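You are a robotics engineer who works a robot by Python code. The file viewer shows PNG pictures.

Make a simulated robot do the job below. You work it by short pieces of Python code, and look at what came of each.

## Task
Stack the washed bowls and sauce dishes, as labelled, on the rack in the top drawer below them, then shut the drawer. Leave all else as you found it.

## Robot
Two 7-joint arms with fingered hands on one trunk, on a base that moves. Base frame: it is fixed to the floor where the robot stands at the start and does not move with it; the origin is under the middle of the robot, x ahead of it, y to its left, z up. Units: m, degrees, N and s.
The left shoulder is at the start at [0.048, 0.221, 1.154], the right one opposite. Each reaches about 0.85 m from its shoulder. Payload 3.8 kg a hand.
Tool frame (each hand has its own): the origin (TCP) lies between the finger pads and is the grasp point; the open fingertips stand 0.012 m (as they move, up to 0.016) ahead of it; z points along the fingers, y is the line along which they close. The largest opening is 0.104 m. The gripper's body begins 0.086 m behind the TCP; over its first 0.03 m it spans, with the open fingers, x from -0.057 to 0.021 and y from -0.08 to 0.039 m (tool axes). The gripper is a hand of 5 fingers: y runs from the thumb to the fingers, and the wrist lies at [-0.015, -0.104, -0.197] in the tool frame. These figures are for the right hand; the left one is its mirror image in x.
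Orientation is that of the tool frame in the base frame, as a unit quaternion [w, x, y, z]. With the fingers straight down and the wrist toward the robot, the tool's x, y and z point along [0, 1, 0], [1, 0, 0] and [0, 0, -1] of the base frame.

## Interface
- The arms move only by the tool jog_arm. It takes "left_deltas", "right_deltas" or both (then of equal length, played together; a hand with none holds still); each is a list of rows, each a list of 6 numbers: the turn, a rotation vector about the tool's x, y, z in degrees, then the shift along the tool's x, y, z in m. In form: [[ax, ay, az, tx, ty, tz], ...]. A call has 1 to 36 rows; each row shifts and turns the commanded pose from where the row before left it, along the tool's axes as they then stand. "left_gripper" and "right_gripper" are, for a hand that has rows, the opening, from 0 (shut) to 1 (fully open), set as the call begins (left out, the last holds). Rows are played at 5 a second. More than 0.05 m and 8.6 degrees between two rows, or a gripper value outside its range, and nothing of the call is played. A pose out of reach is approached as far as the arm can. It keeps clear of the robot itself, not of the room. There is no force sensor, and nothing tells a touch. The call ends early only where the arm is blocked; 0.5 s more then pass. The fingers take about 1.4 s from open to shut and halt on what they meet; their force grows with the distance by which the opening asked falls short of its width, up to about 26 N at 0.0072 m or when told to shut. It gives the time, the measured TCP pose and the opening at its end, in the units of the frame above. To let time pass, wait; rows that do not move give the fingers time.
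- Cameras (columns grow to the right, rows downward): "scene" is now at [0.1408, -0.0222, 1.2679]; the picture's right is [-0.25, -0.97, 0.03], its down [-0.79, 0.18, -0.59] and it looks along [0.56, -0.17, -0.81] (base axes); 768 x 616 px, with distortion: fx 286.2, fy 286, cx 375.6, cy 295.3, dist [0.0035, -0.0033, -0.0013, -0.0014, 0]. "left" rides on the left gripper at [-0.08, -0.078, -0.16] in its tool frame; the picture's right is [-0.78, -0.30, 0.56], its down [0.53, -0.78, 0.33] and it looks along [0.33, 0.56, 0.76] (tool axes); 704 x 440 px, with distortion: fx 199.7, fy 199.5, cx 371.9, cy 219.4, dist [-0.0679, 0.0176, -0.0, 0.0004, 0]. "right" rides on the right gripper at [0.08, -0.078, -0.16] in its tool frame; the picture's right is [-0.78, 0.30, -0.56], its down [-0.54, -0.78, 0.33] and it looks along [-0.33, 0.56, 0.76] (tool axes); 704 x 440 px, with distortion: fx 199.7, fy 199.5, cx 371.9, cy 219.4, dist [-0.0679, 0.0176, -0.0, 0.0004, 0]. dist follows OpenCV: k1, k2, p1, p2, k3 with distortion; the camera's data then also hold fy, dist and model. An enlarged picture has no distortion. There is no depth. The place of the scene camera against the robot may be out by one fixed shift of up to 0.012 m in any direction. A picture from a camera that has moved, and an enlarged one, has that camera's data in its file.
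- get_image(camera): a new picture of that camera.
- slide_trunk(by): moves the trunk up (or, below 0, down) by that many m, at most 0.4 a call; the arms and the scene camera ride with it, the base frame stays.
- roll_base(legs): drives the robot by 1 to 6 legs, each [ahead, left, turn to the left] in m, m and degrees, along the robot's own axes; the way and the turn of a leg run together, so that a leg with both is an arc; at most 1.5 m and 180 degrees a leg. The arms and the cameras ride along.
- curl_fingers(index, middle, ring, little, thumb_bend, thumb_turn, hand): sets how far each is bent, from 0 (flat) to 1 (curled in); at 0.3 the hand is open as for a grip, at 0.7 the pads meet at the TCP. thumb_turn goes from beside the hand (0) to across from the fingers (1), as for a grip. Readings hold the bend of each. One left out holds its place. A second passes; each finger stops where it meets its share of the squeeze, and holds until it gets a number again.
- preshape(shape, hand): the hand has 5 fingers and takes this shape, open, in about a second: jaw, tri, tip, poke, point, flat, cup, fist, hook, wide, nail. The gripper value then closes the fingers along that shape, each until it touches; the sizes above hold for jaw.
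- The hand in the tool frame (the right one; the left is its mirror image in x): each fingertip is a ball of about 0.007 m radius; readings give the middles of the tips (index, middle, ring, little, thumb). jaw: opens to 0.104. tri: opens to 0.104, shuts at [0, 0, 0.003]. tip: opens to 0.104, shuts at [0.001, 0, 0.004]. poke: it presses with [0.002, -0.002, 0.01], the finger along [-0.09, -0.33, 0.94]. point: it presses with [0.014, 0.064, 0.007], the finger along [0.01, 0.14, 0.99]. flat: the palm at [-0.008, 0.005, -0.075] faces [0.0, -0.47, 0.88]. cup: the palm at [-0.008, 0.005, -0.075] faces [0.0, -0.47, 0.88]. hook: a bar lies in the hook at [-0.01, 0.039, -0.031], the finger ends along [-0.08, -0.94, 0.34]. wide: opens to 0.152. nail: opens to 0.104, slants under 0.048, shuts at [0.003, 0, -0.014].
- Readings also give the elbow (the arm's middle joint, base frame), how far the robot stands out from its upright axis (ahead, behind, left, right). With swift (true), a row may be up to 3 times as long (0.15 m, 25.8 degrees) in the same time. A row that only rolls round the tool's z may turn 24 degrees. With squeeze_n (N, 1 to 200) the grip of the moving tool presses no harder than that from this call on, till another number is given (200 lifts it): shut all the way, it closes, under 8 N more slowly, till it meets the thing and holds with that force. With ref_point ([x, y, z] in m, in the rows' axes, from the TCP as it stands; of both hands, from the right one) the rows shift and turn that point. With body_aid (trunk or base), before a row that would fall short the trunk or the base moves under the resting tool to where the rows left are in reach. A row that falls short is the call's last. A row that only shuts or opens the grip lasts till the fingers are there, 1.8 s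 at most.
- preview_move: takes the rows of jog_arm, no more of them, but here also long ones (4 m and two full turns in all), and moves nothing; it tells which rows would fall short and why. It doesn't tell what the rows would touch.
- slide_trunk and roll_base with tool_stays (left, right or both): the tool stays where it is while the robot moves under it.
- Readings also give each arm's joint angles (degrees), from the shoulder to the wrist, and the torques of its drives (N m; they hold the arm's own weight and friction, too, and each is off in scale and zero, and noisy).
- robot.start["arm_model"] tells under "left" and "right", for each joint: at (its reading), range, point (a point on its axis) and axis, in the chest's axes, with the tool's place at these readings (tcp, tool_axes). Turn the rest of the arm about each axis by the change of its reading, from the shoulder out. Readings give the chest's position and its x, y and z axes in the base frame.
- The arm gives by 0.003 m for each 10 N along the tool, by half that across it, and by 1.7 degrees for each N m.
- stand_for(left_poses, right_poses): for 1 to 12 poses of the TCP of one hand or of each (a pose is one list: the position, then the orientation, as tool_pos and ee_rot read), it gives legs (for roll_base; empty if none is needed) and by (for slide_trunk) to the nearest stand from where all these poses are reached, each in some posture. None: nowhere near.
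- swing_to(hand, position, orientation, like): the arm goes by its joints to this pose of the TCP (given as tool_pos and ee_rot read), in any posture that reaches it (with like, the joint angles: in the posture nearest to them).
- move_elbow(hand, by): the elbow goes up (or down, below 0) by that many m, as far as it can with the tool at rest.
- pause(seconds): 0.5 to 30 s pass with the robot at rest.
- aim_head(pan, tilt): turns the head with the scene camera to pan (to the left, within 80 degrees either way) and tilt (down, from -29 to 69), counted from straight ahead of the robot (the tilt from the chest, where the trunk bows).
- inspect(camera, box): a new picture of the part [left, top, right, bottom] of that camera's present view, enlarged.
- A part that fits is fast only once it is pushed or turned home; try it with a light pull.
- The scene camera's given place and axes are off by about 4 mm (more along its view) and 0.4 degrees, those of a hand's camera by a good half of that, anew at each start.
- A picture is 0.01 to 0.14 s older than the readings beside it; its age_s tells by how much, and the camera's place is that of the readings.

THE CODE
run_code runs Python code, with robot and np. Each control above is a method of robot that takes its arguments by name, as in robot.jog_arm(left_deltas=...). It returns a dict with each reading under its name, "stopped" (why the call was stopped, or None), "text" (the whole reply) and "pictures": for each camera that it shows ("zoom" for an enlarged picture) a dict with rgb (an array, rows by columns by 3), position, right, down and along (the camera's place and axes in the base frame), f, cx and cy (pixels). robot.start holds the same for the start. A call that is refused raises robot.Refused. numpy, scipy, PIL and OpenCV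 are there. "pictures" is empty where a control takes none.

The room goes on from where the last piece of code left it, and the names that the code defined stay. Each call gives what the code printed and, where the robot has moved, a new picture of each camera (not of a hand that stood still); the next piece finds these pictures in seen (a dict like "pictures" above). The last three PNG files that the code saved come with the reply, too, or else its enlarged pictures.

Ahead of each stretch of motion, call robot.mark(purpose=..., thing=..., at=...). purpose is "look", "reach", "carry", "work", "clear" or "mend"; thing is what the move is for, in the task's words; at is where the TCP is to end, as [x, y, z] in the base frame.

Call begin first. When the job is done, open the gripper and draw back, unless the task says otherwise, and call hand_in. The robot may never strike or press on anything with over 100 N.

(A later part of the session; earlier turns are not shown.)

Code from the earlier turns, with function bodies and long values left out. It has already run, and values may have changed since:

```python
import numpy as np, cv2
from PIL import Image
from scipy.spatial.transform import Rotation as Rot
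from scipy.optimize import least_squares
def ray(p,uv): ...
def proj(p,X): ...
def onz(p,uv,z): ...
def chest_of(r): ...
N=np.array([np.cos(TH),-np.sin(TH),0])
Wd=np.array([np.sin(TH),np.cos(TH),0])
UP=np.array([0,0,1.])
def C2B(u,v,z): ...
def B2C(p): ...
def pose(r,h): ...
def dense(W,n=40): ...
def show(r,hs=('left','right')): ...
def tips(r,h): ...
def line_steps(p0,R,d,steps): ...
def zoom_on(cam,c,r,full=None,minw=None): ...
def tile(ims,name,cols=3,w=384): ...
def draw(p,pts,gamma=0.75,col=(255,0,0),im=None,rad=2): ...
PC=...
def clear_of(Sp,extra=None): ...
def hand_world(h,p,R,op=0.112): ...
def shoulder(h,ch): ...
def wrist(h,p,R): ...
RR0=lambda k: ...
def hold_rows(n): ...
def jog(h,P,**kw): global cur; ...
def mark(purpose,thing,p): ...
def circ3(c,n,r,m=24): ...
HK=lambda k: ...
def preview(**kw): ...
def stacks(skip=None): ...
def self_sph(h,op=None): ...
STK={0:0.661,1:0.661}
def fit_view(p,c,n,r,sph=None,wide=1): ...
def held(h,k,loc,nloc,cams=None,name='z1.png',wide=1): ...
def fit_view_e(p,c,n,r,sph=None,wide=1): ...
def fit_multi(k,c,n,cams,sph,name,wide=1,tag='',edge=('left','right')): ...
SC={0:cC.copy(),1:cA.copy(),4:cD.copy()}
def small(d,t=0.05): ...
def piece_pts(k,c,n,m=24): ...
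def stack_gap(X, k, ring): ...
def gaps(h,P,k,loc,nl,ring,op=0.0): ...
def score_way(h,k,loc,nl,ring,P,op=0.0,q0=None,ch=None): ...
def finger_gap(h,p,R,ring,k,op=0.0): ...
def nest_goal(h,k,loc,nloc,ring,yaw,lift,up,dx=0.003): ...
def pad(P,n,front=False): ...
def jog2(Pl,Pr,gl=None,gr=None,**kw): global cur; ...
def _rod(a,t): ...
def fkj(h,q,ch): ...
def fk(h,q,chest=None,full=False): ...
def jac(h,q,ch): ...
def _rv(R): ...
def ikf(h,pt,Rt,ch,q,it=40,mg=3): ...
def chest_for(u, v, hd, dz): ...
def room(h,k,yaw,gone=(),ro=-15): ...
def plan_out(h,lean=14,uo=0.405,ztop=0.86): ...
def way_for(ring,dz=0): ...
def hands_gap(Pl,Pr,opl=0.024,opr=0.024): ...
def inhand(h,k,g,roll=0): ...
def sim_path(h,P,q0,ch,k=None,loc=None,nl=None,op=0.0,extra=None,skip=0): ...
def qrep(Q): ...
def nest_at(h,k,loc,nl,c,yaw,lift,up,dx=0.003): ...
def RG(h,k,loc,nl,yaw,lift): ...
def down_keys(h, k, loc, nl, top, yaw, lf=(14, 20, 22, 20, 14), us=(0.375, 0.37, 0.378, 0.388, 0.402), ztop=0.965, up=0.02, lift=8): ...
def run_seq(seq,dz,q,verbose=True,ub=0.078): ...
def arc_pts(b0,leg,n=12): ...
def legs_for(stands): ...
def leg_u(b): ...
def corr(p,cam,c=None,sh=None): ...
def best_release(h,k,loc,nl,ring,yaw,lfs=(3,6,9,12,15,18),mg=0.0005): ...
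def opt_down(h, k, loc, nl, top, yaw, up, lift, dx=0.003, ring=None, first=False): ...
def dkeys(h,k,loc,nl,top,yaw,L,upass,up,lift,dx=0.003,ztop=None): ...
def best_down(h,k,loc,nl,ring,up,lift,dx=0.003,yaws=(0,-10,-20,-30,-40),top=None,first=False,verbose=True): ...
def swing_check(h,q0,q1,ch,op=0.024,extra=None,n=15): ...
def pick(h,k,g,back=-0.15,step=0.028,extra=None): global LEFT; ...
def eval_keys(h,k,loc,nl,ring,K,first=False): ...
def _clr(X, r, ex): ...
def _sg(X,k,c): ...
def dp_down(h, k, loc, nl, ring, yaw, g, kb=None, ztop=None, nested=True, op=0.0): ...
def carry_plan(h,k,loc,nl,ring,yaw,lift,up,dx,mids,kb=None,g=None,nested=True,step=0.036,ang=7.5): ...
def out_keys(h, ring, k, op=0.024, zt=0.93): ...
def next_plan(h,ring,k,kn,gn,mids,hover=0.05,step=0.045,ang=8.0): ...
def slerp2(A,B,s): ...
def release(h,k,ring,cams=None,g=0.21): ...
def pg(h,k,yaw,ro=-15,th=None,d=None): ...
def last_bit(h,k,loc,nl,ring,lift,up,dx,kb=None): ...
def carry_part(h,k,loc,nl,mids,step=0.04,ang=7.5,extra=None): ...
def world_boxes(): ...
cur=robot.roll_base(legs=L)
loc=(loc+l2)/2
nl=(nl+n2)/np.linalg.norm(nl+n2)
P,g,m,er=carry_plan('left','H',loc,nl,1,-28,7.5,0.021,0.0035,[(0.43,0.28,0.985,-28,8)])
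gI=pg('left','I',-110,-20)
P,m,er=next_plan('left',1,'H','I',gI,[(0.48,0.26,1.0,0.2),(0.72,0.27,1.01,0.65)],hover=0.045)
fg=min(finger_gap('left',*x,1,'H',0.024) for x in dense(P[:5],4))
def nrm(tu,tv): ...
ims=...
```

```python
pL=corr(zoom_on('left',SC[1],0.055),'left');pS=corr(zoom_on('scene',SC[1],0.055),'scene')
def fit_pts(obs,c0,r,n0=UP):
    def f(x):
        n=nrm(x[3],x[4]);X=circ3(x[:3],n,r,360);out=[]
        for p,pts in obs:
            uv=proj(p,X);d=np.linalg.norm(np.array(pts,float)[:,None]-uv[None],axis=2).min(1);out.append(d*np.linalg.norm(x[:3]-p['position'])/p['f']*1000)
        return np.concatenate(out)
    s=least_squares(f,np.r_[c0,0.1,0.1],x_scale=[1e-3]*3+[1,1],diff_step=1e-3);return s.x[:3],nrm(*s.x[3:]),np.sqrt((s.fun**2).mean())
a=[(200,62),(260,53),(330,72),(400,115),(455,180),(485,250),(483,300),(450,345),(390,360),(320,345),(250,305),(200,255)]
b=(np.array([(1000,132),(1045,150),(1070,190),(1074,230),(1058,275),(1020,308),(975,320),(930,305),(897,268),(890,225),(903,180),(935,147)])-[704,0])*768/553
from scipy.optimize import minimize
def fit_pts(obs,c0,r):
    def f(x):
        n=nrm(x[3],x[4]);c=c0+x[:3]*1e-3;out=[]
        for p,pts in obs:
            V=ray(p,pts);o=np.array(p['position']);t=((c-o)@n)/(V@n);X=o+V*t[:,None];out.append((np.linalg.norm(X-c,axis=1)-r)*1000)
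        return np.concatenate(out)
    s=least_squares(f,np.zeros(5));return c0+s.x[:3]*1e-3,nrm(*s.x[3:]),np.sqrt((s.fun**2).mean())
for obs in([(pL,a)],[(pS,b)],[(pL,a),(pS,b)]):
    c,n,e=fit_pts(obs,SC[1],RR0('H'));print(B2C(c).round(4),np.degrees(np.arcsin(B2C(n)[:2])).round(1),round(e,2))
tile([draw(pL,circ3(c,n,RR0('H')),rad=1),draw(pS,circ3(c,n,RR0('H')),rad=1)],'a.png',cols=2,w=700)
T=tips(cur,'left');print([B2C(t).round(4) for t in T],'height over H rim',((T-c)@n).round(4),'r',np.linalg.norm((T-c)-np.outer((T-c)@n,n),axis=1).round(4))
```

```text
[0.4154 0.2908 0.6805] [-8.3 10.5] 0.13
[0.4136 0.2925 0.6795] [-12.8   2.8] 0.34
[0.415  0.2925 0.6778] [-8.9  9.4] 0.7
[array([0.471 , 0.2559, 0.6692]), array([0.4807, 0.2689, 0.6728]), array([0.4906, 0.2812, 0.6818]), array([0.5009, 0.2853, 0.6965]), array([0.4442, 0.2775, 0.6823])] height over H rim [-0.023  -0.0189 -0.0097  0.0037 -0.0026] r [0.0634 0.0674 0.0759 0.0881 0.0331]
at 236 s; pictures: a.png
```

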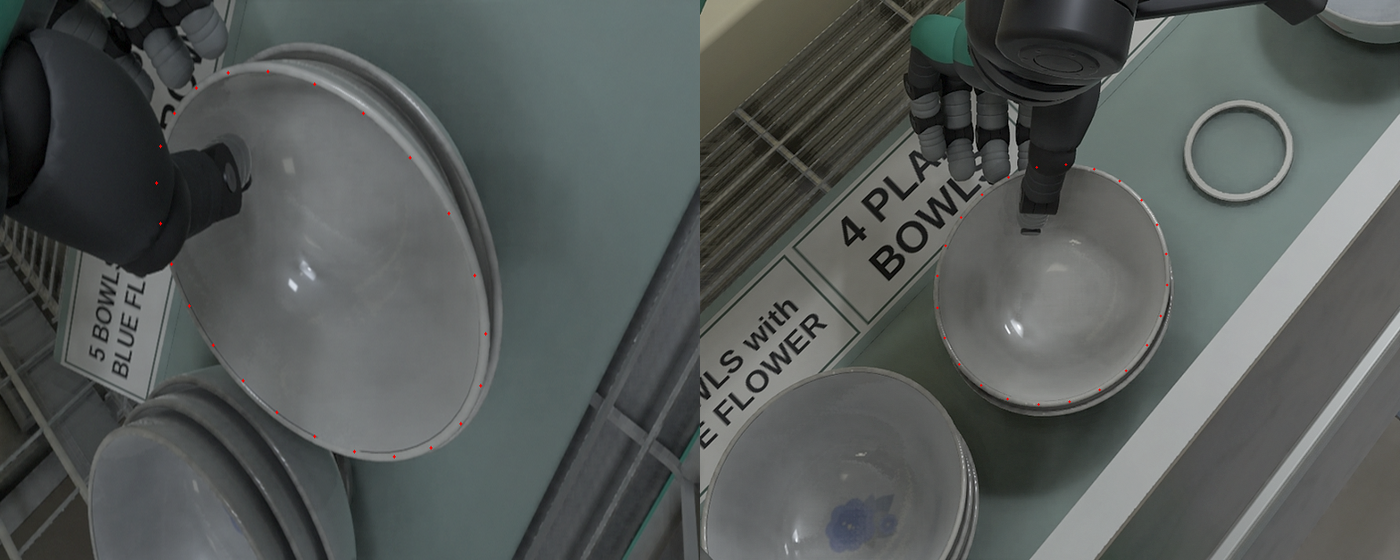

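```python
cH,nH=c,n
p0,R0=pose(cur,'left');e=(p0-cH)-nH*((p0-cH)@nH);rr=np.linalg.norm(e);e/=rr
print('tcp r',rr,'depth',(p0-cH)@nH)
p1=p0+nH*0.004+e*0.0016
mark('mend','plain bowl',p1)
jog('left',[(p0,R0),((p0+p1)/2,R0),(p1,R0)])
p1,R1=pose(cur,'left');loc=R1.T@(cH-p1);nl=R1.T@nH
jog('left',hold_rows(1),g=0,squeeze_n=200)
T=tips(cur,'left');print('height over H rim',((T-cH)@nH).round(4),'r',np.linalg.norm((T-cH)-np.outer((T-cH)@nH,nH),axis=1).round(4))
p0,R0=pose(cur,'left');jog('left',line_steps(p0,R0,UP,(0.002,0.0025)))
SC[1]=C2B(0.4143,0.2934,0.6605)
l2,n2=held('left','H',loc,nl,wide=1)
```

```text
tcp r 0.05046369286669321 depth -0.00959566234234744
height over H rim [-0.0149 -0.0084  0.0029  0.0155 -0.0057] r [0.0561 0.0592 0.0645 0.0775 0.046 ]
   left rim [0.4144 0.2868 0.6822] foot [0.4239 0.2852 0.6268] tilt [-9.7  1.7] q 0.83
   scene rim [0.4144 0.2859 0.6807] foot [0.4247 0.2835 0.6255] tilt [-10.6   2.4] q 0.75
held H rim [0.4144 0.2863 0.6815] foot [0.4243 0.2843 0.6262] tilt [-10.2   2. ]
   loc [-0.0119 -0.046   0.0177] change [-0.003   0.0013 -0.0021] 7.5
at 238 s; pictures: scene, left, z1.png
```

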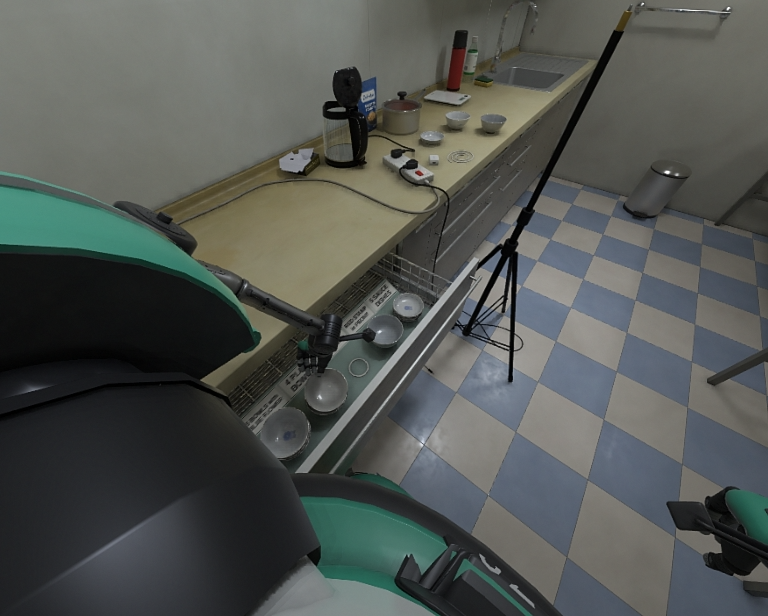

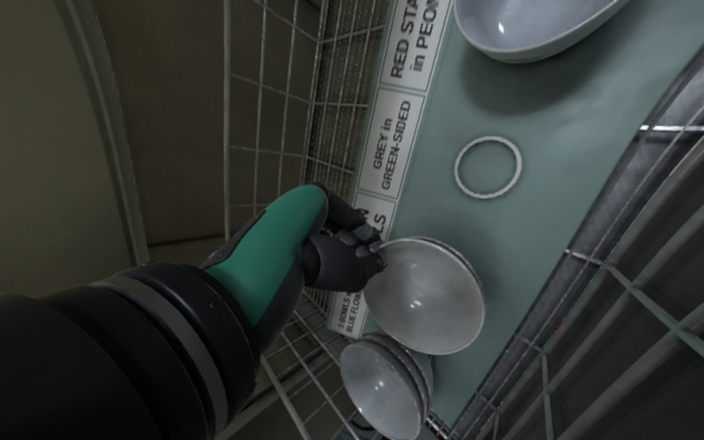

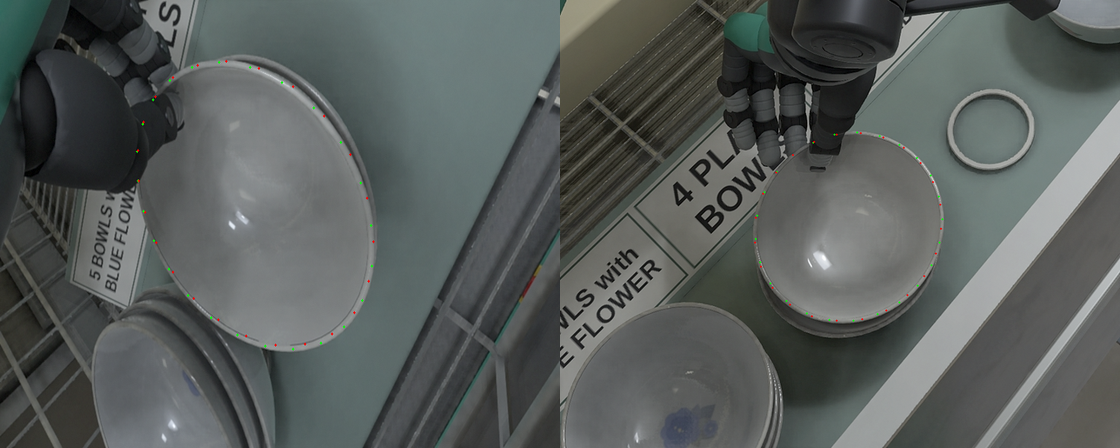

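```python
def rel_report(h,k,loc,nl,ring,yaw,lift,up,dx,kb=None):
    g=nest_goal(h,k,loc,nl,ring,yaw,lift,up,dx);Sx=hand_world(h,*g,0.024);f=B2C(g[0]+g[1]@loc-g[1]@nl*HK(k)-SC[ring])
    print(yaw,lift,up,dx,'gap %.4f fgap %.4f'%(stack_gap(piece_pts(k,g[0]+g[1]@loc,g[1]@nl),kb or k,ring),finger_gap(h,*g,ring,kb or k,0.002)),'foot off %.4f'%np.linalg.norm(f[:2]),{a:x for a,x in clear_of(Sx,stacks(ring)).items() if x<0.03})
    return g
p,R=pose(cur,'left');e=-(R@l2);print('yaw now',np.degrees(np.arctan2(e@Wd,e@N)))
for yaw in(-22,-35,-45):
    for lift,up,dx in((0,0.021,0.0015),(2,0.020,0.0015),(4,0.019,0.001)): rel_report('left','H',l2,n2,1,yaw,lift,up,dx)
```

```text
yaw now -23.497669569111395
-22 0 0.021 0.0015 gap 0.0036 fgap 0.0005 foot off 0.0015 {'counter': 0.005}
-22 2 0.02 0.0015 gap 0.0042 fgap 0.0013 foot off 0.0025 {'counter': 0.01}
-22 4 0.019 0.001 gap 0.0031 fgap 0.0021 foot off 0.0030 {'counter': 0.015}
-35 0 0.021 0.0015 gap 0.0036 fgap 0.0004 foot off 0.0015 {'counter': 0.015}
-35 2 0.02 0.0015 gap 0.0042 fgap 0.0012 foot off 0.0025 {'counter': 0.019}
-35 4 0.019 0.001 gap 0.0031 fgap 0.0020 foot off 0.0030 {'counter': 0.021}
-45 0 0.021 0.0015 gap 0.0036 fgap 0.0004 foot off 0.0015 {'counter': 0.023}
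-45 2 0.02 0.0015 gap 0.0042 fgap 0.0012 foot off 0.0025 {'counter': 0.024}
-45 4 0.019 0.001 gap 0.0031 fgap 0.0021 foot off 0.0030 {'counter': 0.026}
at 238 s; pictures: none, as the robot has not moved
```

```python
def steer(h,k,loc,nl,g,n=4,arch=0.002):
    p,R=pose(cur,h);c0=p+R@loc;c1=g[0]+g[1]@loc;P=[(p,R)]
    for s in np.linspace(0,1,n+1)[1:]:
        t=s*s*(3-2*s);Rs=slerp2(R,g[1],t);c=c0*(1-t)+c1*t+UP*arch*np.sin(np.pi*s);P.append((c-Rs@loc,Rs))
    return P
g=rel_report('left','H',l2,n2,1,-35,1.5,0.021,0.001)
P=steer('left','H',l2,n2,g,n=5)
print([round(stack_gap(piece_pts('H',p+R@l2,R@n2),'H',1),4) for p,R in P],[round(finger_gap('left',*x,1,'H',0.002),4) for x in P])
mark('mend','plain bowl',g[0]); jog('left',P); print(B2C(pose(cur,'left')[0]-g[0]).round(4))
l3,n3=held('left','H',l2,n2,wide=1)
```

```text
-35 1.5 0.021 0.001 gap 0.0048 fgap 0.0017 foot off 0.0017 {'counter': 0.018}
[-0.0015, -0.0003, 0.0014, 0.0034, 0.0047, 0.0048] [0.0106, 0.0108, 0.0092, 0.0066, 0.0038, 0.0017]
[-0.0013  0.0003  0.0006]
   left rim [0.4149 0.2939 0.6801] foot [0.4163 0.2932 0.6239] tilt [-1.4  0.7] q 0.9
   scene rim [0.4122 0.2948 0.6856] foot [0.4164 0.2951 0.6296] tilt [-4.2 -0.3] q 0.75
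held H rim [0.4135 0.2943 0.6829] foot [0.4163 0.2941 0.6267] tilt [-2.8  0.2]
   loc [-0.0109 -0.0467  0.0173] change [ 0.001  -0.0007 -0.0004] 1.5
at 240 s; pictures: scene, left, z1.png
```

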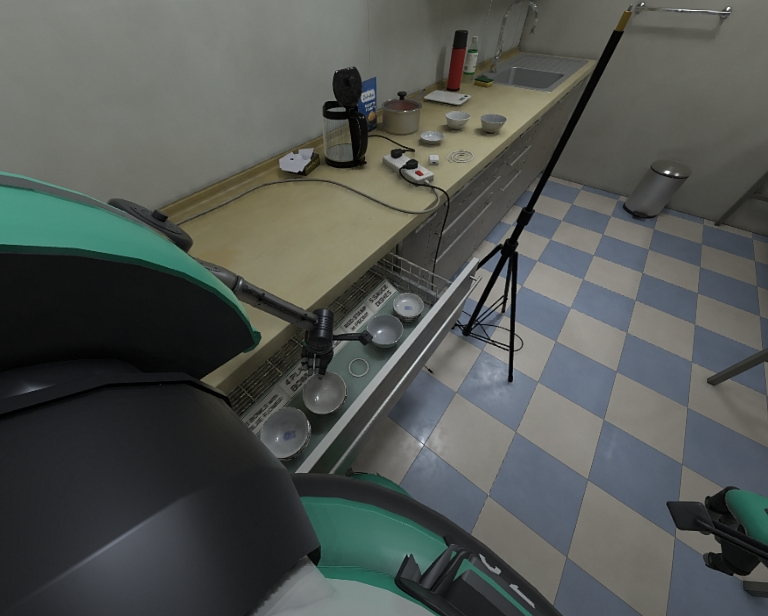

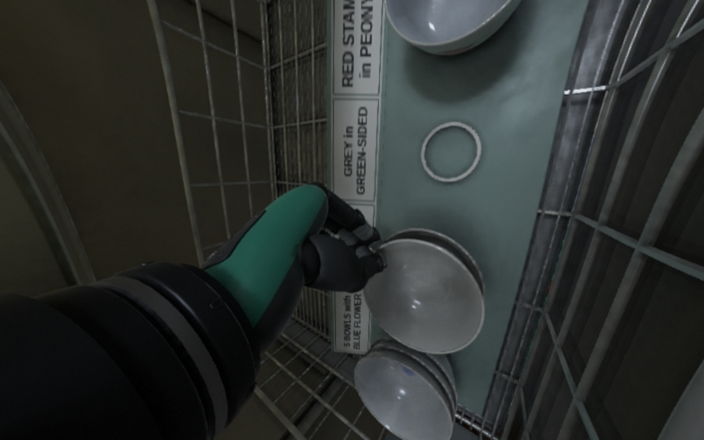

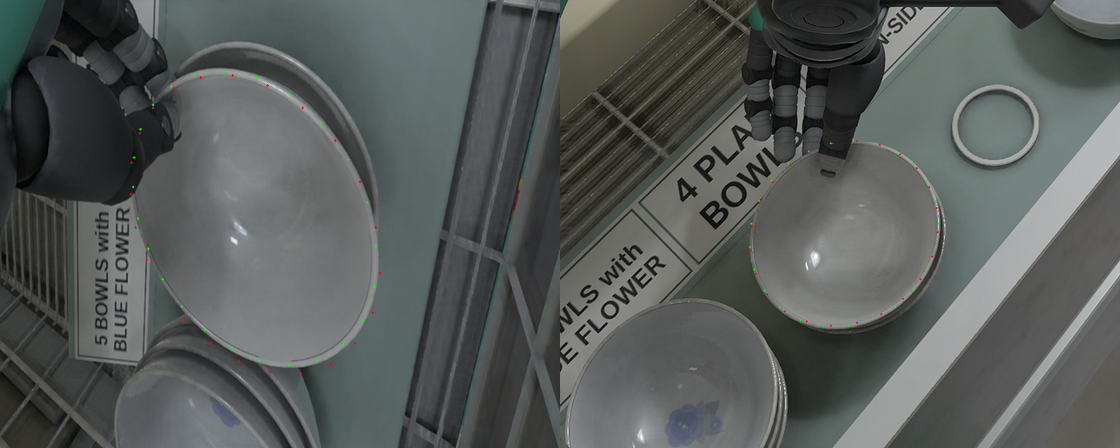

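```python
pL=corr(zoom_on('left',SC[1]+UP*0.008,0.06),'left');pS=corr(zoom_on('scene',SC[1]+UP*0.008,0.06),'scene')
tile([draw(p,circ3(SC[1],UP,RR0('A'),48),rad=1) for p in(pL,pS)],'a.png',cols=2,w=760)
```

```text
at 240 s; pictures: a.png
```

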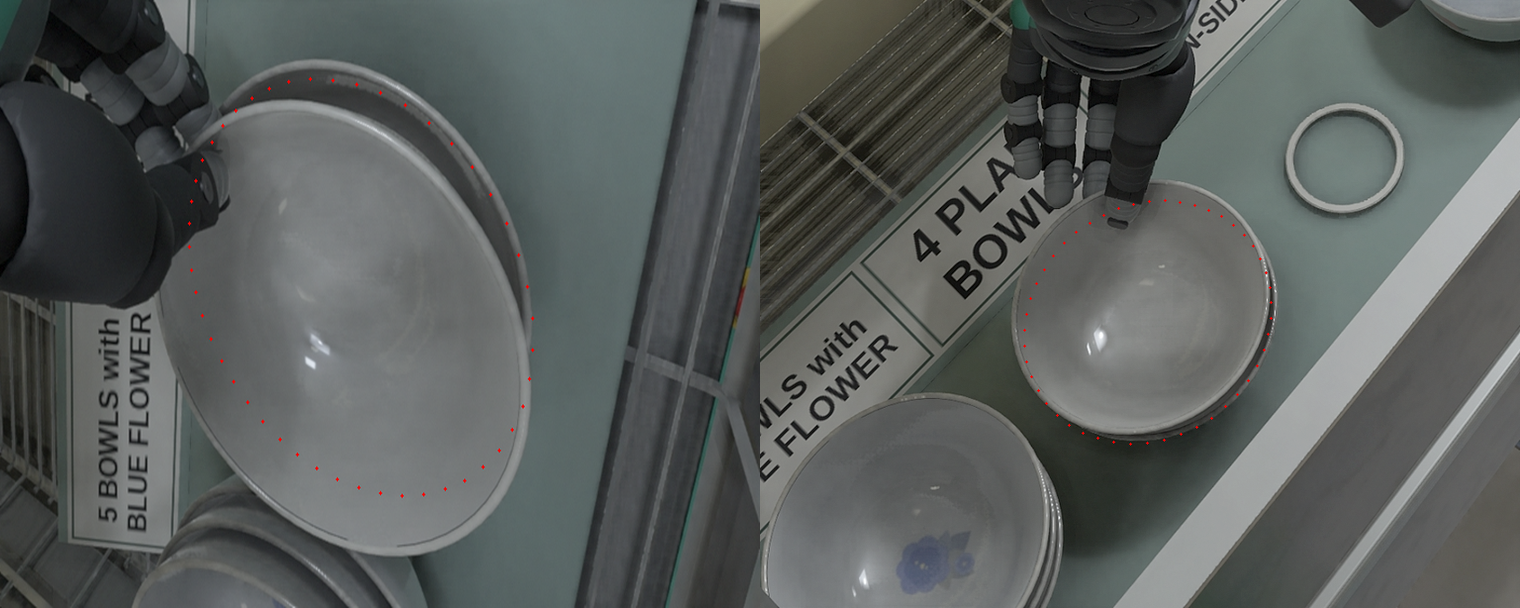

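```python
a=np.array([(240,88),(280,70),(320,64),(360,70),(400,86),(440,118),(475,160),(505,215),(522,270)])*704/760
b=(np.array([(1272,280),(1275,310),(1266,350),(1240,393),(1200,421),(1160,434),(1120,436)])-[760,0])*768/760
c,n,e=fit_pts([(pL,a),(pS,b)],SC[1],RR0('A'));print(B2C(c).round(4),np.degrees(np.arcsin(B2C(n)[:2])).round(1),e)
for obs in([(pL,a)],[(pS,b)],[(pL,a),(pS,b)]):
    X=np.concatenate([onz(p,x,0.6605) for p,x in obs])
    s=least_squares(lambda c:np.linalg.norm(X[:,:2]-c,axis=1)-RR0('A'),SC[1][:2]);print(B2C(np.r_[s.x,0]).round(4),np.abs(s.fun).max().round(4))
```

```text
[0.4142 0.2928 0.6674] [-1.5  1.3] 1.7895367941458793
[0.4171 0.2954 0.    ] 0.0016
[0.4143 0.2905 0.    ] 0.0008
[0.4157 0.2941 0.    ] 0.0032
at 240 s; pictures: none, as the robot has not moved
```

```python
a=np.array([(240,88),(280,70),(320,64),(360,70),(400,86),(440,118),(475,160),(505,215),(522,270)])*[704/760,442/608]
c,n,e=fit_pts([(pL,a),(pS,b)],SC[1],RR0('A'));print(B2C(c).round(4),np.degrees(np.arcsin(B2C(n)[:2])).round(1),e)
for obs in([(pL,a)],[(pS,b)],[(pL,a),(pS,b)]):
    X=np.concatenate([onz(p,x,0.6605) for p,x in obs])
    s=least_squares(lambda c:np.linalg.norm(X[:,:2]-c,axis=1)-RR0('A'),SC[1][:2]);print(B2C(np.r_[s.x,0]).round(4),np.abs(s.fun).max().round(4))
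```

```text
[0.4162 0.2898 0.6593] [-4.3  1.9] 0.4884234051073836
[0.4159 0.2898 0.    ] 0.0005
[0.4143 0.2905 0.    ] 0.0008
[0.4149 0.2901 0.    ] 0.0014
at 240 s; pictures: none, as the robot has not moved
```

```python
p0,R0=pose(cur,'left');d=-Wd*0.0037-N*0.0004
mark('mend','plain bowl',p0+d);jog('left',[(p0,R0),(p0+d/2,R0),(p0+d,R0)])
SC[1]=C2B(0.4148,0.2902,0.674)
c2,n2=release('left','H',1)
```

```text
open 0.0218
   left rim [0.4166 0.2903 0.6737] foot [0.4184 0.2885 0.6176] tilt [-1.9  1.9] q 0.86
   scene rim [0.4156 0.2893 0.6737] foot [0.4175 0.287  0.6175] tilt [-2.   2.4] q 0.79
H H rim [0.4161 0.2898 0.6737] foot [0.418  0.2878 0.6176] tilt [-1.9  2.1]
at 242 s; pictures: scene, left, z1.png
```

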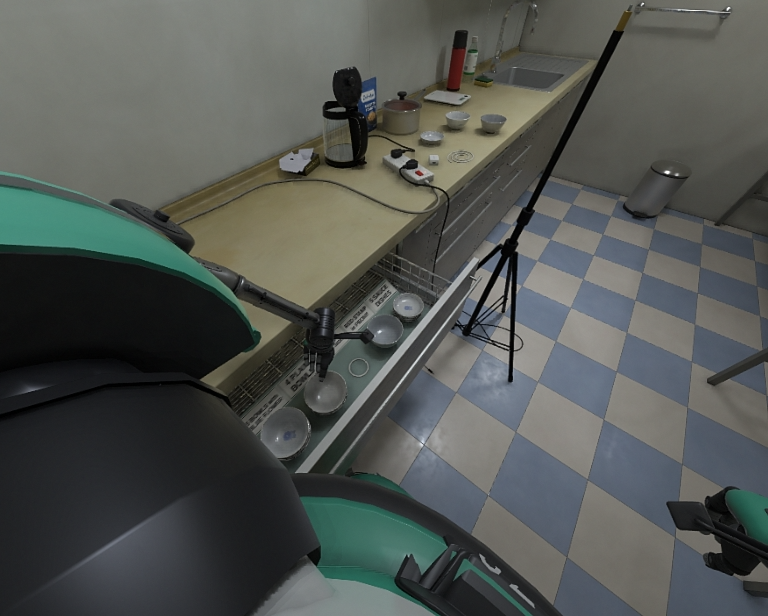

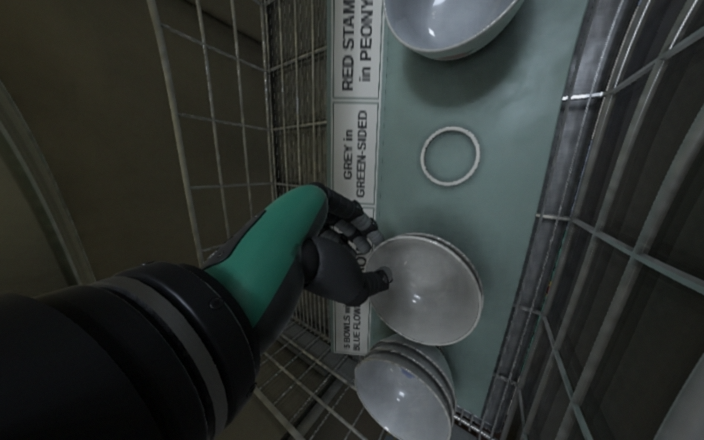

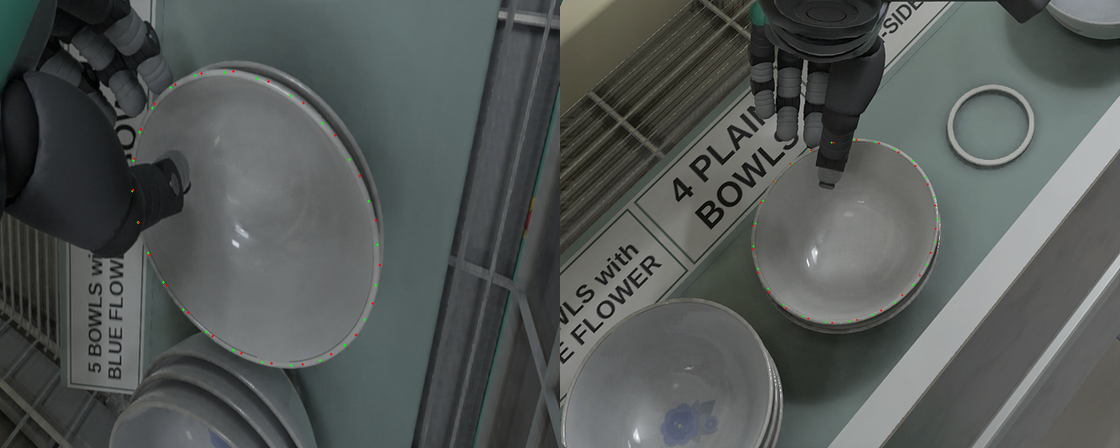

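```python
SC[1]=C2B(0.416,0.2899,0.6738)
gI=pg('left','I',-110,-20,th=25,d=0.0125)
P,m,er=next_plan('left',1,'H','I',gI,[(0.48,0.26,1.0,0.2),(0.72,0.27,1.01,0.65)],hover=0.045)
fg=min(finger_gap('left',*x,1,'H',0.024) for x in dense(P[:5],4));print(fg)
if m>0.012 and er<0.002 and fg>0.005 and preview(left=P):
    mark('reach','plain bowl',gI[0]); jog('left',P); show(cur,['left']);print(B2C(PC['I']))
    c2,n2=fit_multi('I',PC['I'],UP,['left'],self_sph('left'),'z1.png',1,'I')
    fit_multi('H',SC[1],UP,['scene'],self_sph('left'),'z2.png',1,'H')
```

```text
21 rows q4 53..133 q6 -85..-50 q1 45..79 q2 64..113 q7 -81..102 e 0.0002 {'h.face': 0.019, 'h.counter': 0.015, 'a.counter': 0.026} [ 79. 100. -95.  53. 110. -58. -82.]
  fingers [0.003, 0.0026, 0.0024, 0.0032, 0.0054, 0.0066, 0.0158]
0.0023845422683646507
at 242 s; pictures: none, as the robot has not moved
```

```python
_ok=out_keys
def out_keys(h,ring,k,op=0.024,zt=0.93):
    K=_ok(h,ring,k,op,zt);e=K[0][0]-SC[ring];e[2]=0;e/=np.linalg.norm(e)
    d=Wd*(e@Wd)*0.008+N*0.002
    w=[0,0.7,1,1,0.8,0.5,0.2]+[0]*len(K)
    return [(p+Wd*(d@Wd)*min(1,i*0.7)+N*(d@N)*w[i],R) for i,(p,R) in enumerate(K)]
P,m,er=next_plan('left',1,'H','I',gI,[(0.48,0.26,1.0,0.2),(0.72,0.27,1.01,0.65)],hover=0.045)
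fg=min(finger_gap('left',*x,1,'H',0.024) for x in dense(P[:5],4));print(fg)
if m>0.012 and er<0.002 and fg>0.0028 and preview(left=P):
    mark('reach','plain bowl',gI[0]); jog('left',P); show(cur,['left']);print(B2C(PC['I']))
    c2,n2=fit_multi('I',PC['I'],UP,['left'],self_sph('left'),'z1.png',1,'I')
    fit_multi('H',SC[1],UP,['scene'],self_sph('left'),'z2.png',1,'H')
```

```text
21 rows q4 53..132 q6 -85..-50 q1 45..79 q2 64..113 q7 -81..101 e 0.0002 {'h.face': 0.02, 'h.counter': 0.014, 'a.counter': 0.026} [ 79. 100. -95.  53. 110. -58. -82.]
  fingers [0.003, 0.003, 0.0033, 0.0052, 0.0083, 0.0088, 0.0166]
0.002925724566172392
t 246.6 stopped None base [0.1171, 0.5079, -96.7] chest [0.1222, 0.5298, 1.2814] [-0.1166, -0.9927, -0.0305] trunk [-0.353, 0.104]
left uvz [0.879  0.2983 0.9986] [-0.168, 0.927, -0.259, 0.211] open 0.0214 q [77.3, 99.9, -93.7, 52.8, 111.0, -57.9, -82.1] tq [3.32, 4.76, 6.12, -1.56, 0.16, 0.4, 0.08] elbow [0.6308, 0.4514, 1.2814]
[0.9108 0.3554 0.9402]
   left rim [0.9107 0.3564 0.9398] foot [0.9108 0.3566 0.8836] tilt [-0.1 -0.2] q 0.99
I I rim [0.9107 0.3564 0.9398] foot [0.9108 0.3566 0.8836] tilt [-0.1 -0.2]
   scene rim [0.4157 0.2893 0.6731] foot [0.4178 0.2869 0.617 ] tilt [-2.1  2.4] q 0.98
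H H rim [0.4157 0.2893 0.6731] foot [0.4178 0.2869 0.617 ] tilt [-2.1  2.4]
at 247 s; pictures: scene, left, z1.png, z2.png
```

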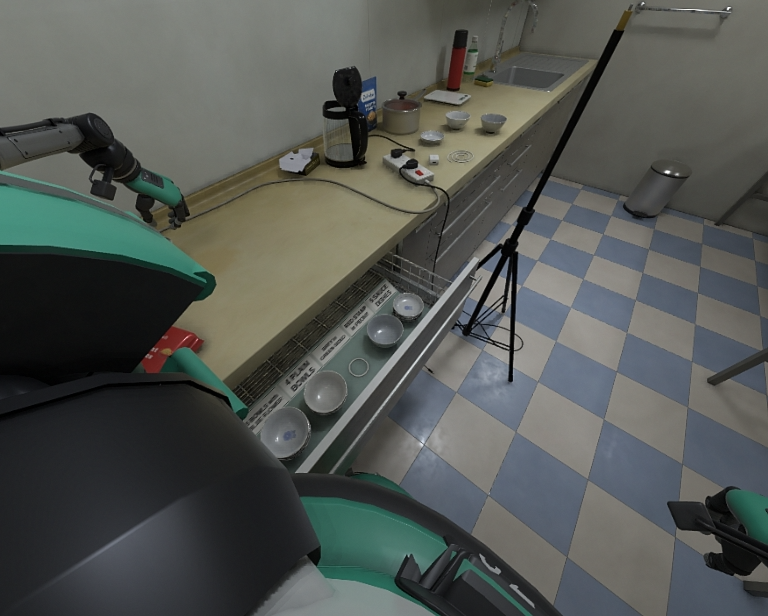

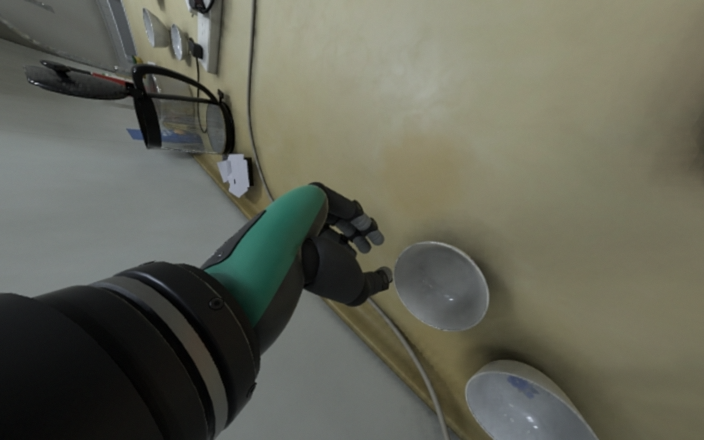

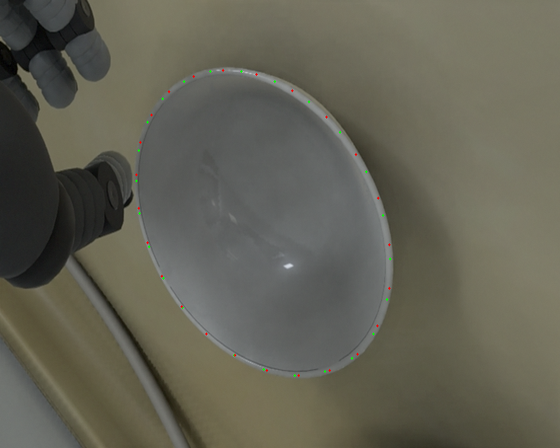

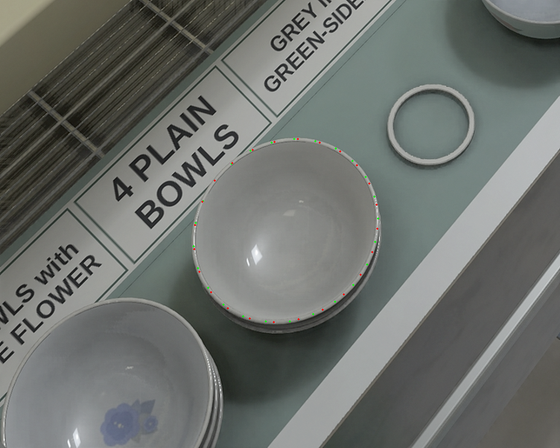

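```python
PC['I']=C2B(0.9107,0.3562,0.94)
gI=pg('left','I',-110,-20,th=25,d=0.0125)
loc,nl=pick('left','I',gI)
for yaw in(-30,-40):
    g1=rel_report('left','I',loc,nl,1,yaw,3,0.029,0.001)
    P,g,m,er=carry_plan('left','I',loc,nl,1,yaw,0,0,0,[(0.74,0.30,0.99,-80,3),(0.44,0.28,0.99,yaw-5,8)],g=g1)
```

```text
7 q4 40..51 q6 -57..-48 q1 72..77 q2 91..99 q7 -95..-82 {'h.counter': 0.024}
open 0.0214 dz [-0.0184 -0.014  -0.0055  0.0092 -0.0002] r [0.0646 0.0678 0.0753 0.0879 0.0321]
err [0.001  0.0002 0.0034]
open 0.0 dz [-0.0146 -0.0085  0.0005  0.0156 -0.0064] r [0.0549 0.056  0.0611 0.0734 0.0431]
   left rim [0.896  0.357  0.9812] foot [0.8943 0.3551 0.9251] tilt [1.8 1.9] q 0.73
held I rim [0.896  0.357  0.9812] foot [0.8943 0.3551 0.9251] tilt [1.8 1.9]
   loc [-0.0088 -0.0483  0.0054] change [-0.0037 -0.0001 -0.0098] 2.6
-30 3 0.029 0.001 gap 0.0081 fgap 0.0002 foot off 0.0025 {'counter': 0.019}
24 rows q4 49..133 q6 -95..-47 q1 44..75 q2 63..108 q7 -87..106 e 0.0002 {'h.face': 0.024, 'h.counter': 0.016, 'p.face': 0.029, 'p.railF': 0.024, 'p.s1': 0.022} [ 44.  63. -99.  90.  46. -61.  93.]
  gaps [0.0388, 0.0107, 0.0058, 0.0061, 0.0081] 0.0002
-40 3 0.029 0.001 gap 0.0081 fgap 0.0001 foot off 0.0025 {'face': 0.023, 'counter': 0.026}
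24 rows q4 49..135 q6 -93..-47 q1 44..75 q2 62..109 q7 -87..96 e 0.0002 {'h.face': 0.018, 'h.counter': 0.018, 'p.s1': 0.022} [ 45.  63. -99.  91.  41. -61.  87.]
  gaps [0.0445, 0.019, 0.0127, 0.0098, 0.0081] 0.0001
at 251 s; pictures: scene, left, z2.png
```

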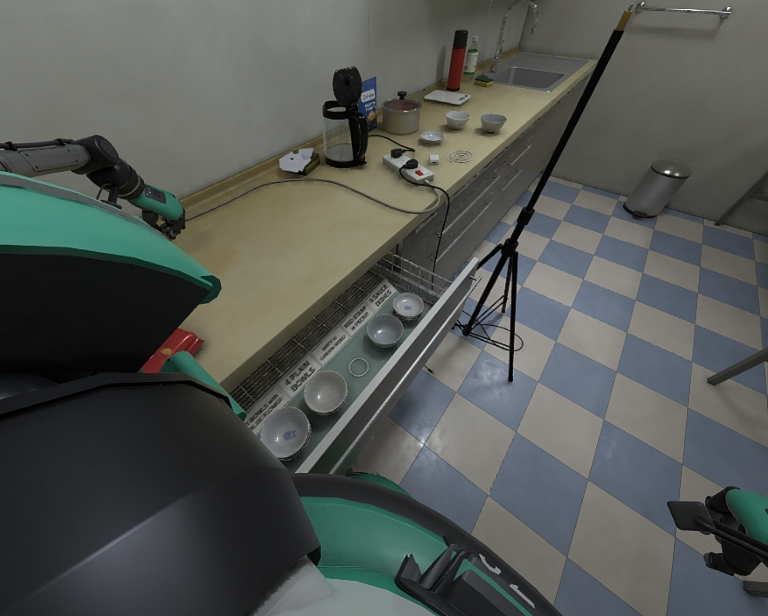

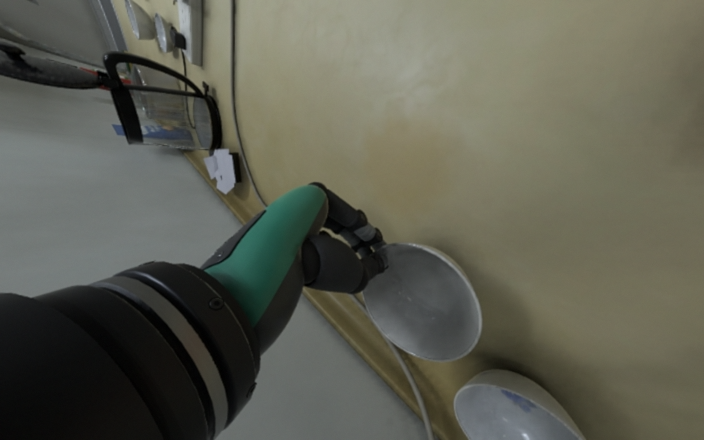

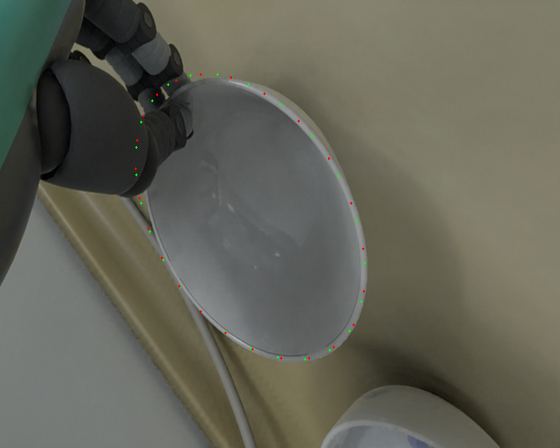

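```python
loc0=np.array([-0.0051,-0.0482,0.0152]);nl0=gI[1].T@UP
def held_best(h,k,loc0,nl0,name='z2.png',cam=None,ret=False):
    # several first guesses; the rim has to pass through the pinch
    cam=cam or h;p,R=pose(cur,h);r=RR0(k);ps=corr(zoom_on(cam,p+R@loc0,r*1.2),cam);sph=self_sph(h);out=[]
    a0=-loc0-nl0*(-loc0@nl0);a0/=np.linalg.norm(a0);piv=loc0+a0*r
    for rv in([0,0,0],[4,0,0],[-4,0,0],[0,5,0],[0,-5,0],[0,0,5],[0,0,-5],[0,5,-5]):
        M=Rot.from_rotvec(np.radians(rv)).as_matrix()
        try: o=(fit_view_e if cam!='scene' else fit_view)(ps,p+R@(piv+M@(loc0-piv)),R@M@nl0,r,sph,0)
        except Exception: continue
        if not o: continue
        l,n=R.T@(o[0]-p),R.T@o[1];d=piv-l;hgt=d@n;rad=np.linalg.norm(d-n*hgt)-r
        out.append((o[2]-max(0,np.hypot(hgt,rad)-0.003)*30,o[2],hgt,rad,l,n))
    out.sort(key=lambda x:-x[0])
    for o in out[:3]: print('  q %.2f at pinch: height %.4f radial %.4f'%o[1:4],o[4].round(4),'tilt',np.degrees(np.arcsin(B2C(R@o[5])[:2])).round(1),'rim',B2C(p+R@o[4]).round(4))
    l,n=out[0][4:];Image.fromarray(draw(ps,circ3(p+R@l,R@n,r,40),rad=1)).save(name);return l,n
loc,nl=held_best('left','I',loc0,nl0)
```

```text
q 0.76 at pinch: height -0.0008 radial 0.0006 [-0.0071 -0.0486  0.0148] tilt [-2.   1.5] rim [0.9019 0.359  0.9738]
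  q 0.69 at pinch: height -0.0046 radial -0.0001 [-0.0073 -0.0491  0.0124] tilt [0.1 2.6] rim [0.9008 0.3588 0.9761]
  q 0.69 at pinch: height -0.0050 radial -0.0001 [-0.0073 -0.0491  0.0122] tilt [0.1 2.8] rim [0.9007 0.3588 0.9762]
at 251 s; pictures: z2.png
```

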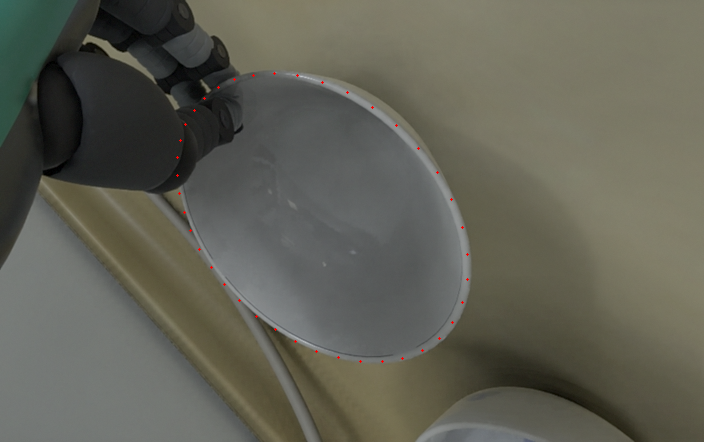

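```python
yaw=-38
g1=rel_report('left','I',loc,nl,1,yaw,1.5,0.028,0.001)
P,g,m,er=carry_plan('left','I',loc,nl,1,yaw,0,0,0,[(0.74,0.30,0.99,-80,3),(0.44,0.28,0.99,yaw-5,8)],g=g1)
if m>0.012 and er<0.002 and preview(left=P):
    mark('carry','plain bowl',g1[0]-UP*0.007); jog('left',P); show(cur,['left']);print(B2C(pose(cur,'left')[0]-g1[0]).round(4))
    l2,n2=held_best('left','I',loc,nl); held_best('left','I',loc,nl,'z1.png','scene')
```

```text
-38 1.5 0.028 0.001 gap 0.0076 fgap 0.0066 foot off 0.0017 {'counter': 0.012}
25 rows q4 49..136 q6 -91..-49 q1 45..75 q2 65..109 q7 -87..112 e 0.0002 {'h.face': 0.029, 'h.counter': 0.012, 'p.railF': 0.025, 'p.s1': 0.022} [ 45.  66. -99.  93.  44. -58.  93.]
  gaps [0.0275, 0.0113, 0.0051, 0.006, 0.0076] 0.0066
at 251 s; pictures: none, as the robot has not moved
```

```python
yaw=-48
g1=rel_report('left','I',loc,nl,1,yaw,2,0.028,0.001)
P,g,m,er=carry_plan('left','I',loc,nl,1,yaw,0,0,0,[(0.74,0.30,0.99,-85,3),(0.44,0.28,0.99,yaw-5,8)],g=g1)
if m>0.012 and er<0.002 and preview(left=P):
    mark('carry','plain bowl',g1[0]-UP*0.007); jog('left',P); show(cur,['left']);print(B2C(pose(cur,'left')[0]-g1[0]).round(4))
    l2,n2=held_best('left','I',loc,nl); held_best('left','I',loc,nl,'z1.png','scene')
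```

```text
-48 2 0.028 0.001 gap 0.0078 fgap 0.0071 foot off 0.0020 {'face': 0.028, 'counter': 0.019}
25 rows q4 49..137 q6 -88..-49 q1 44..75 q2 65..110 q7 -87..95 e 0.0002 {'h.face': 0.024, 'h.counter': 0.018, 'p.railF': 0.029, 'p.s1': 0.022} [ 45.  65. -99.  94.  39. -57.  87.]
  gaps [0.0395, 0.0116, 0.007, 0.007, 0.0078] 0.0071
t 256.2 stopped None base [0.1171, 0.5079, -96.7] chest [0.1225, 0.5298, 1.2813] [-0.1166, -0.9927, -0.0311] trunk [-0.353, 0.104]
left uvz [0.4509 0.2505 0.6955] [-0.239, 0.936, 0.242, 0.09] open 0.0 q [49.6, 64.7, -104.9, 94.0, 40.3, -56.1, 89.0] tq [8.33, 5.89, 4.55, 1.34, -0.27, -0.35, 0.04] elbow [0.5755, 0.3316, 1.1734]
[ 0.0007 -0.0014 -0.0015]
  q 0.82 at pinch: height -0.0013 radial 0.0009 [-0.0108 -0.0496  0.013 ] tilt [-1.4  2. ] rim [0.4132 0.2864 0.7011]
  q 0.82 at pinch: height -0.0010 radial 0.0009 [-0.0108 -0.0495  0.0131] tilt [-1.3  1.9] rim [0.4133 0.2864 0.701 ]
  q 0.81 at pinch: height -0.0011 radial 0.0009 [-0.0108 -0.0495  0.0131] tilt [-1.4  1.9] rim [0.4133 0.2864 0.7011]
  q 0.69 at pinch: height -0.0094 radial 0.0039 [-0.0098 -0.0557  0.0073] tilt [-3.1  0.6] rim [0.4105 0.2884 0.7088]
  q 0.69 at pinch: height -0.0095 radial 0.0040 [-0.0098 -0.0559  0.0071] tilt [-3.   0.5] rim [0.4104 0.2884 0.7092]
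  q 0.68 at pinch: height -0.0094 radial 0.0040 [-0.0098 -0.0558  0.0072] tilt [-3.   0.5] rim [0.4104 0.2884 0.709 ]
at 256 s; pictures: scene, left, z2.png, z1.png
```

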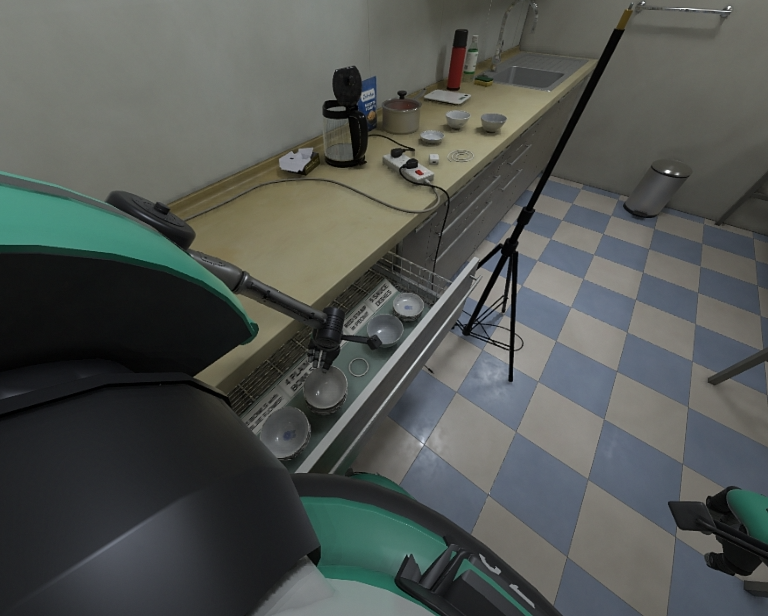

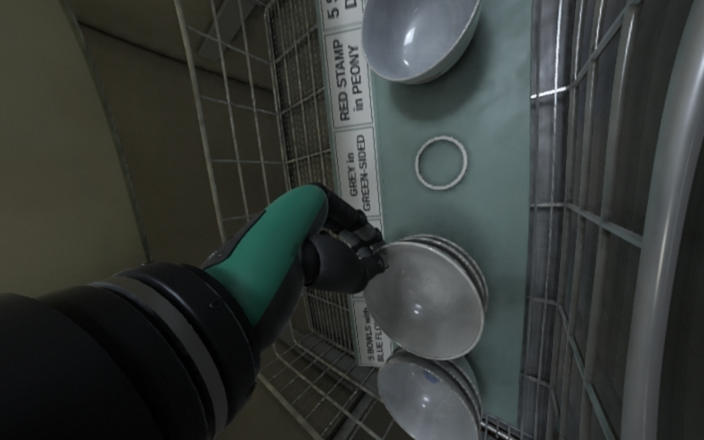

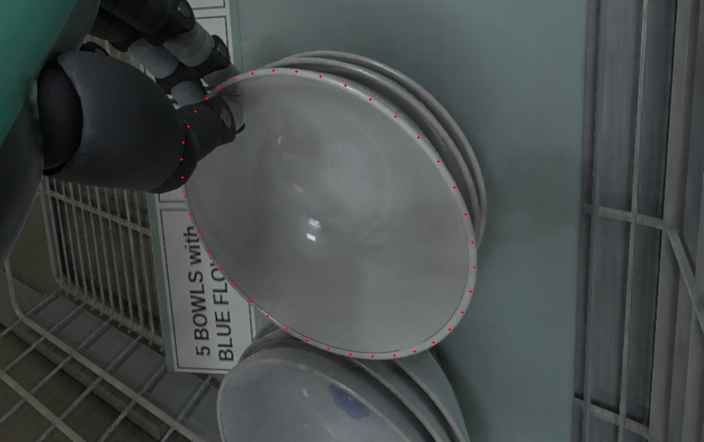

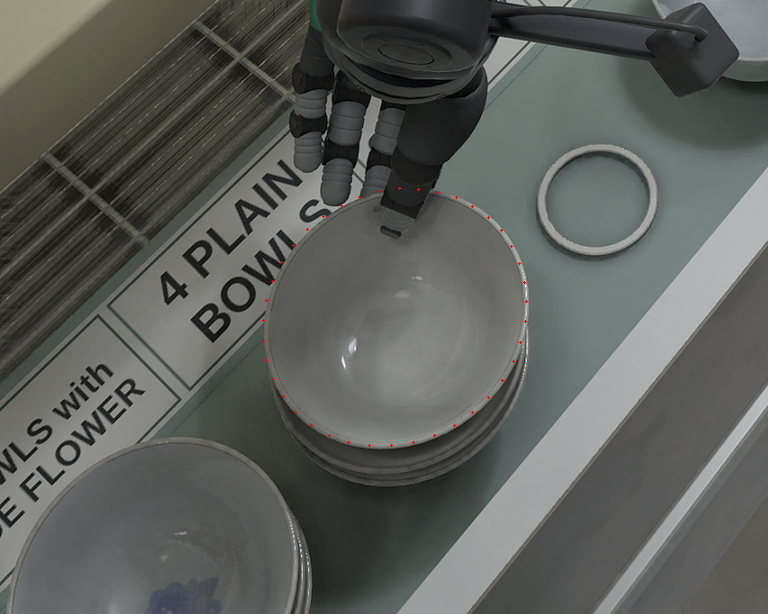

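```python
g=rel_report('left','I',l2,n2,1,-48,1.5,0.0245,0.0005)
P=steer('left','I',l2,n2,g,n=3,arch=0)
mark('carry','plain bowl',g[0]); jog('left',P); print(B2C(pose(cur,'left')[0]-g[0]).round(4))
l3,n3=held_best('left','I',l2,n2)
p,R=pose(cur,'left');off=B2C(p+R@l3-SC[1]);print(off)
if np.hypot(*off[:2])<0.003:
    SC[1]=SC[1]+UP*0.0135;STK[1]=0.69
    c2,n2=release('left','I',1)
```

```text
-48 1.5 0.0245 0.0005 gap 0.0062 fgap 0.0018 foot off 0.0012 {'face': 0.023, 'counter': 0.022}
[-0.0007  0.0005  0.0028]
  q 0.80 at pinch: height 0.0032 radial -0.0007 [-0.0112 -0.0475  0.0156] tilt [-0.8  1.2] rim [0.4159 0.2901 0.6979]
  q 0.80 at pinch: height 0.0034 radial -0.0007 [-0.0112 -0.0475  0.0157] tilt [-0.8  1.2] rim [0.4159 0.2902 0.6978]
  q 0.79 at pinch: height 0.0032 radial -0.0007 [-0.0112 -0.0475  0.0156] tilt [-0.8  1.2] rim [0.4159 0.2901 0.6979]
[-0.0001  0.0002  0.0241]
open 0.0213
   left rim [0.4158 0.2902 0.6877] foot [0.4179 0.2877 0.6316] tilt [-2.1  2.5] q 0.84
   scene rim [0.4127 0.2915 0.695 ] foot [0.4167 0.2902 0.6389] tilt [-4.   1.3] q 0.63
I I rim [0.4143 0.2908 0.6913] foot [0.4173 0.289  0.6352] tilt [-3.   1.9]
at 259 s; pictures: scene, left, z2.png, z1.png
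```

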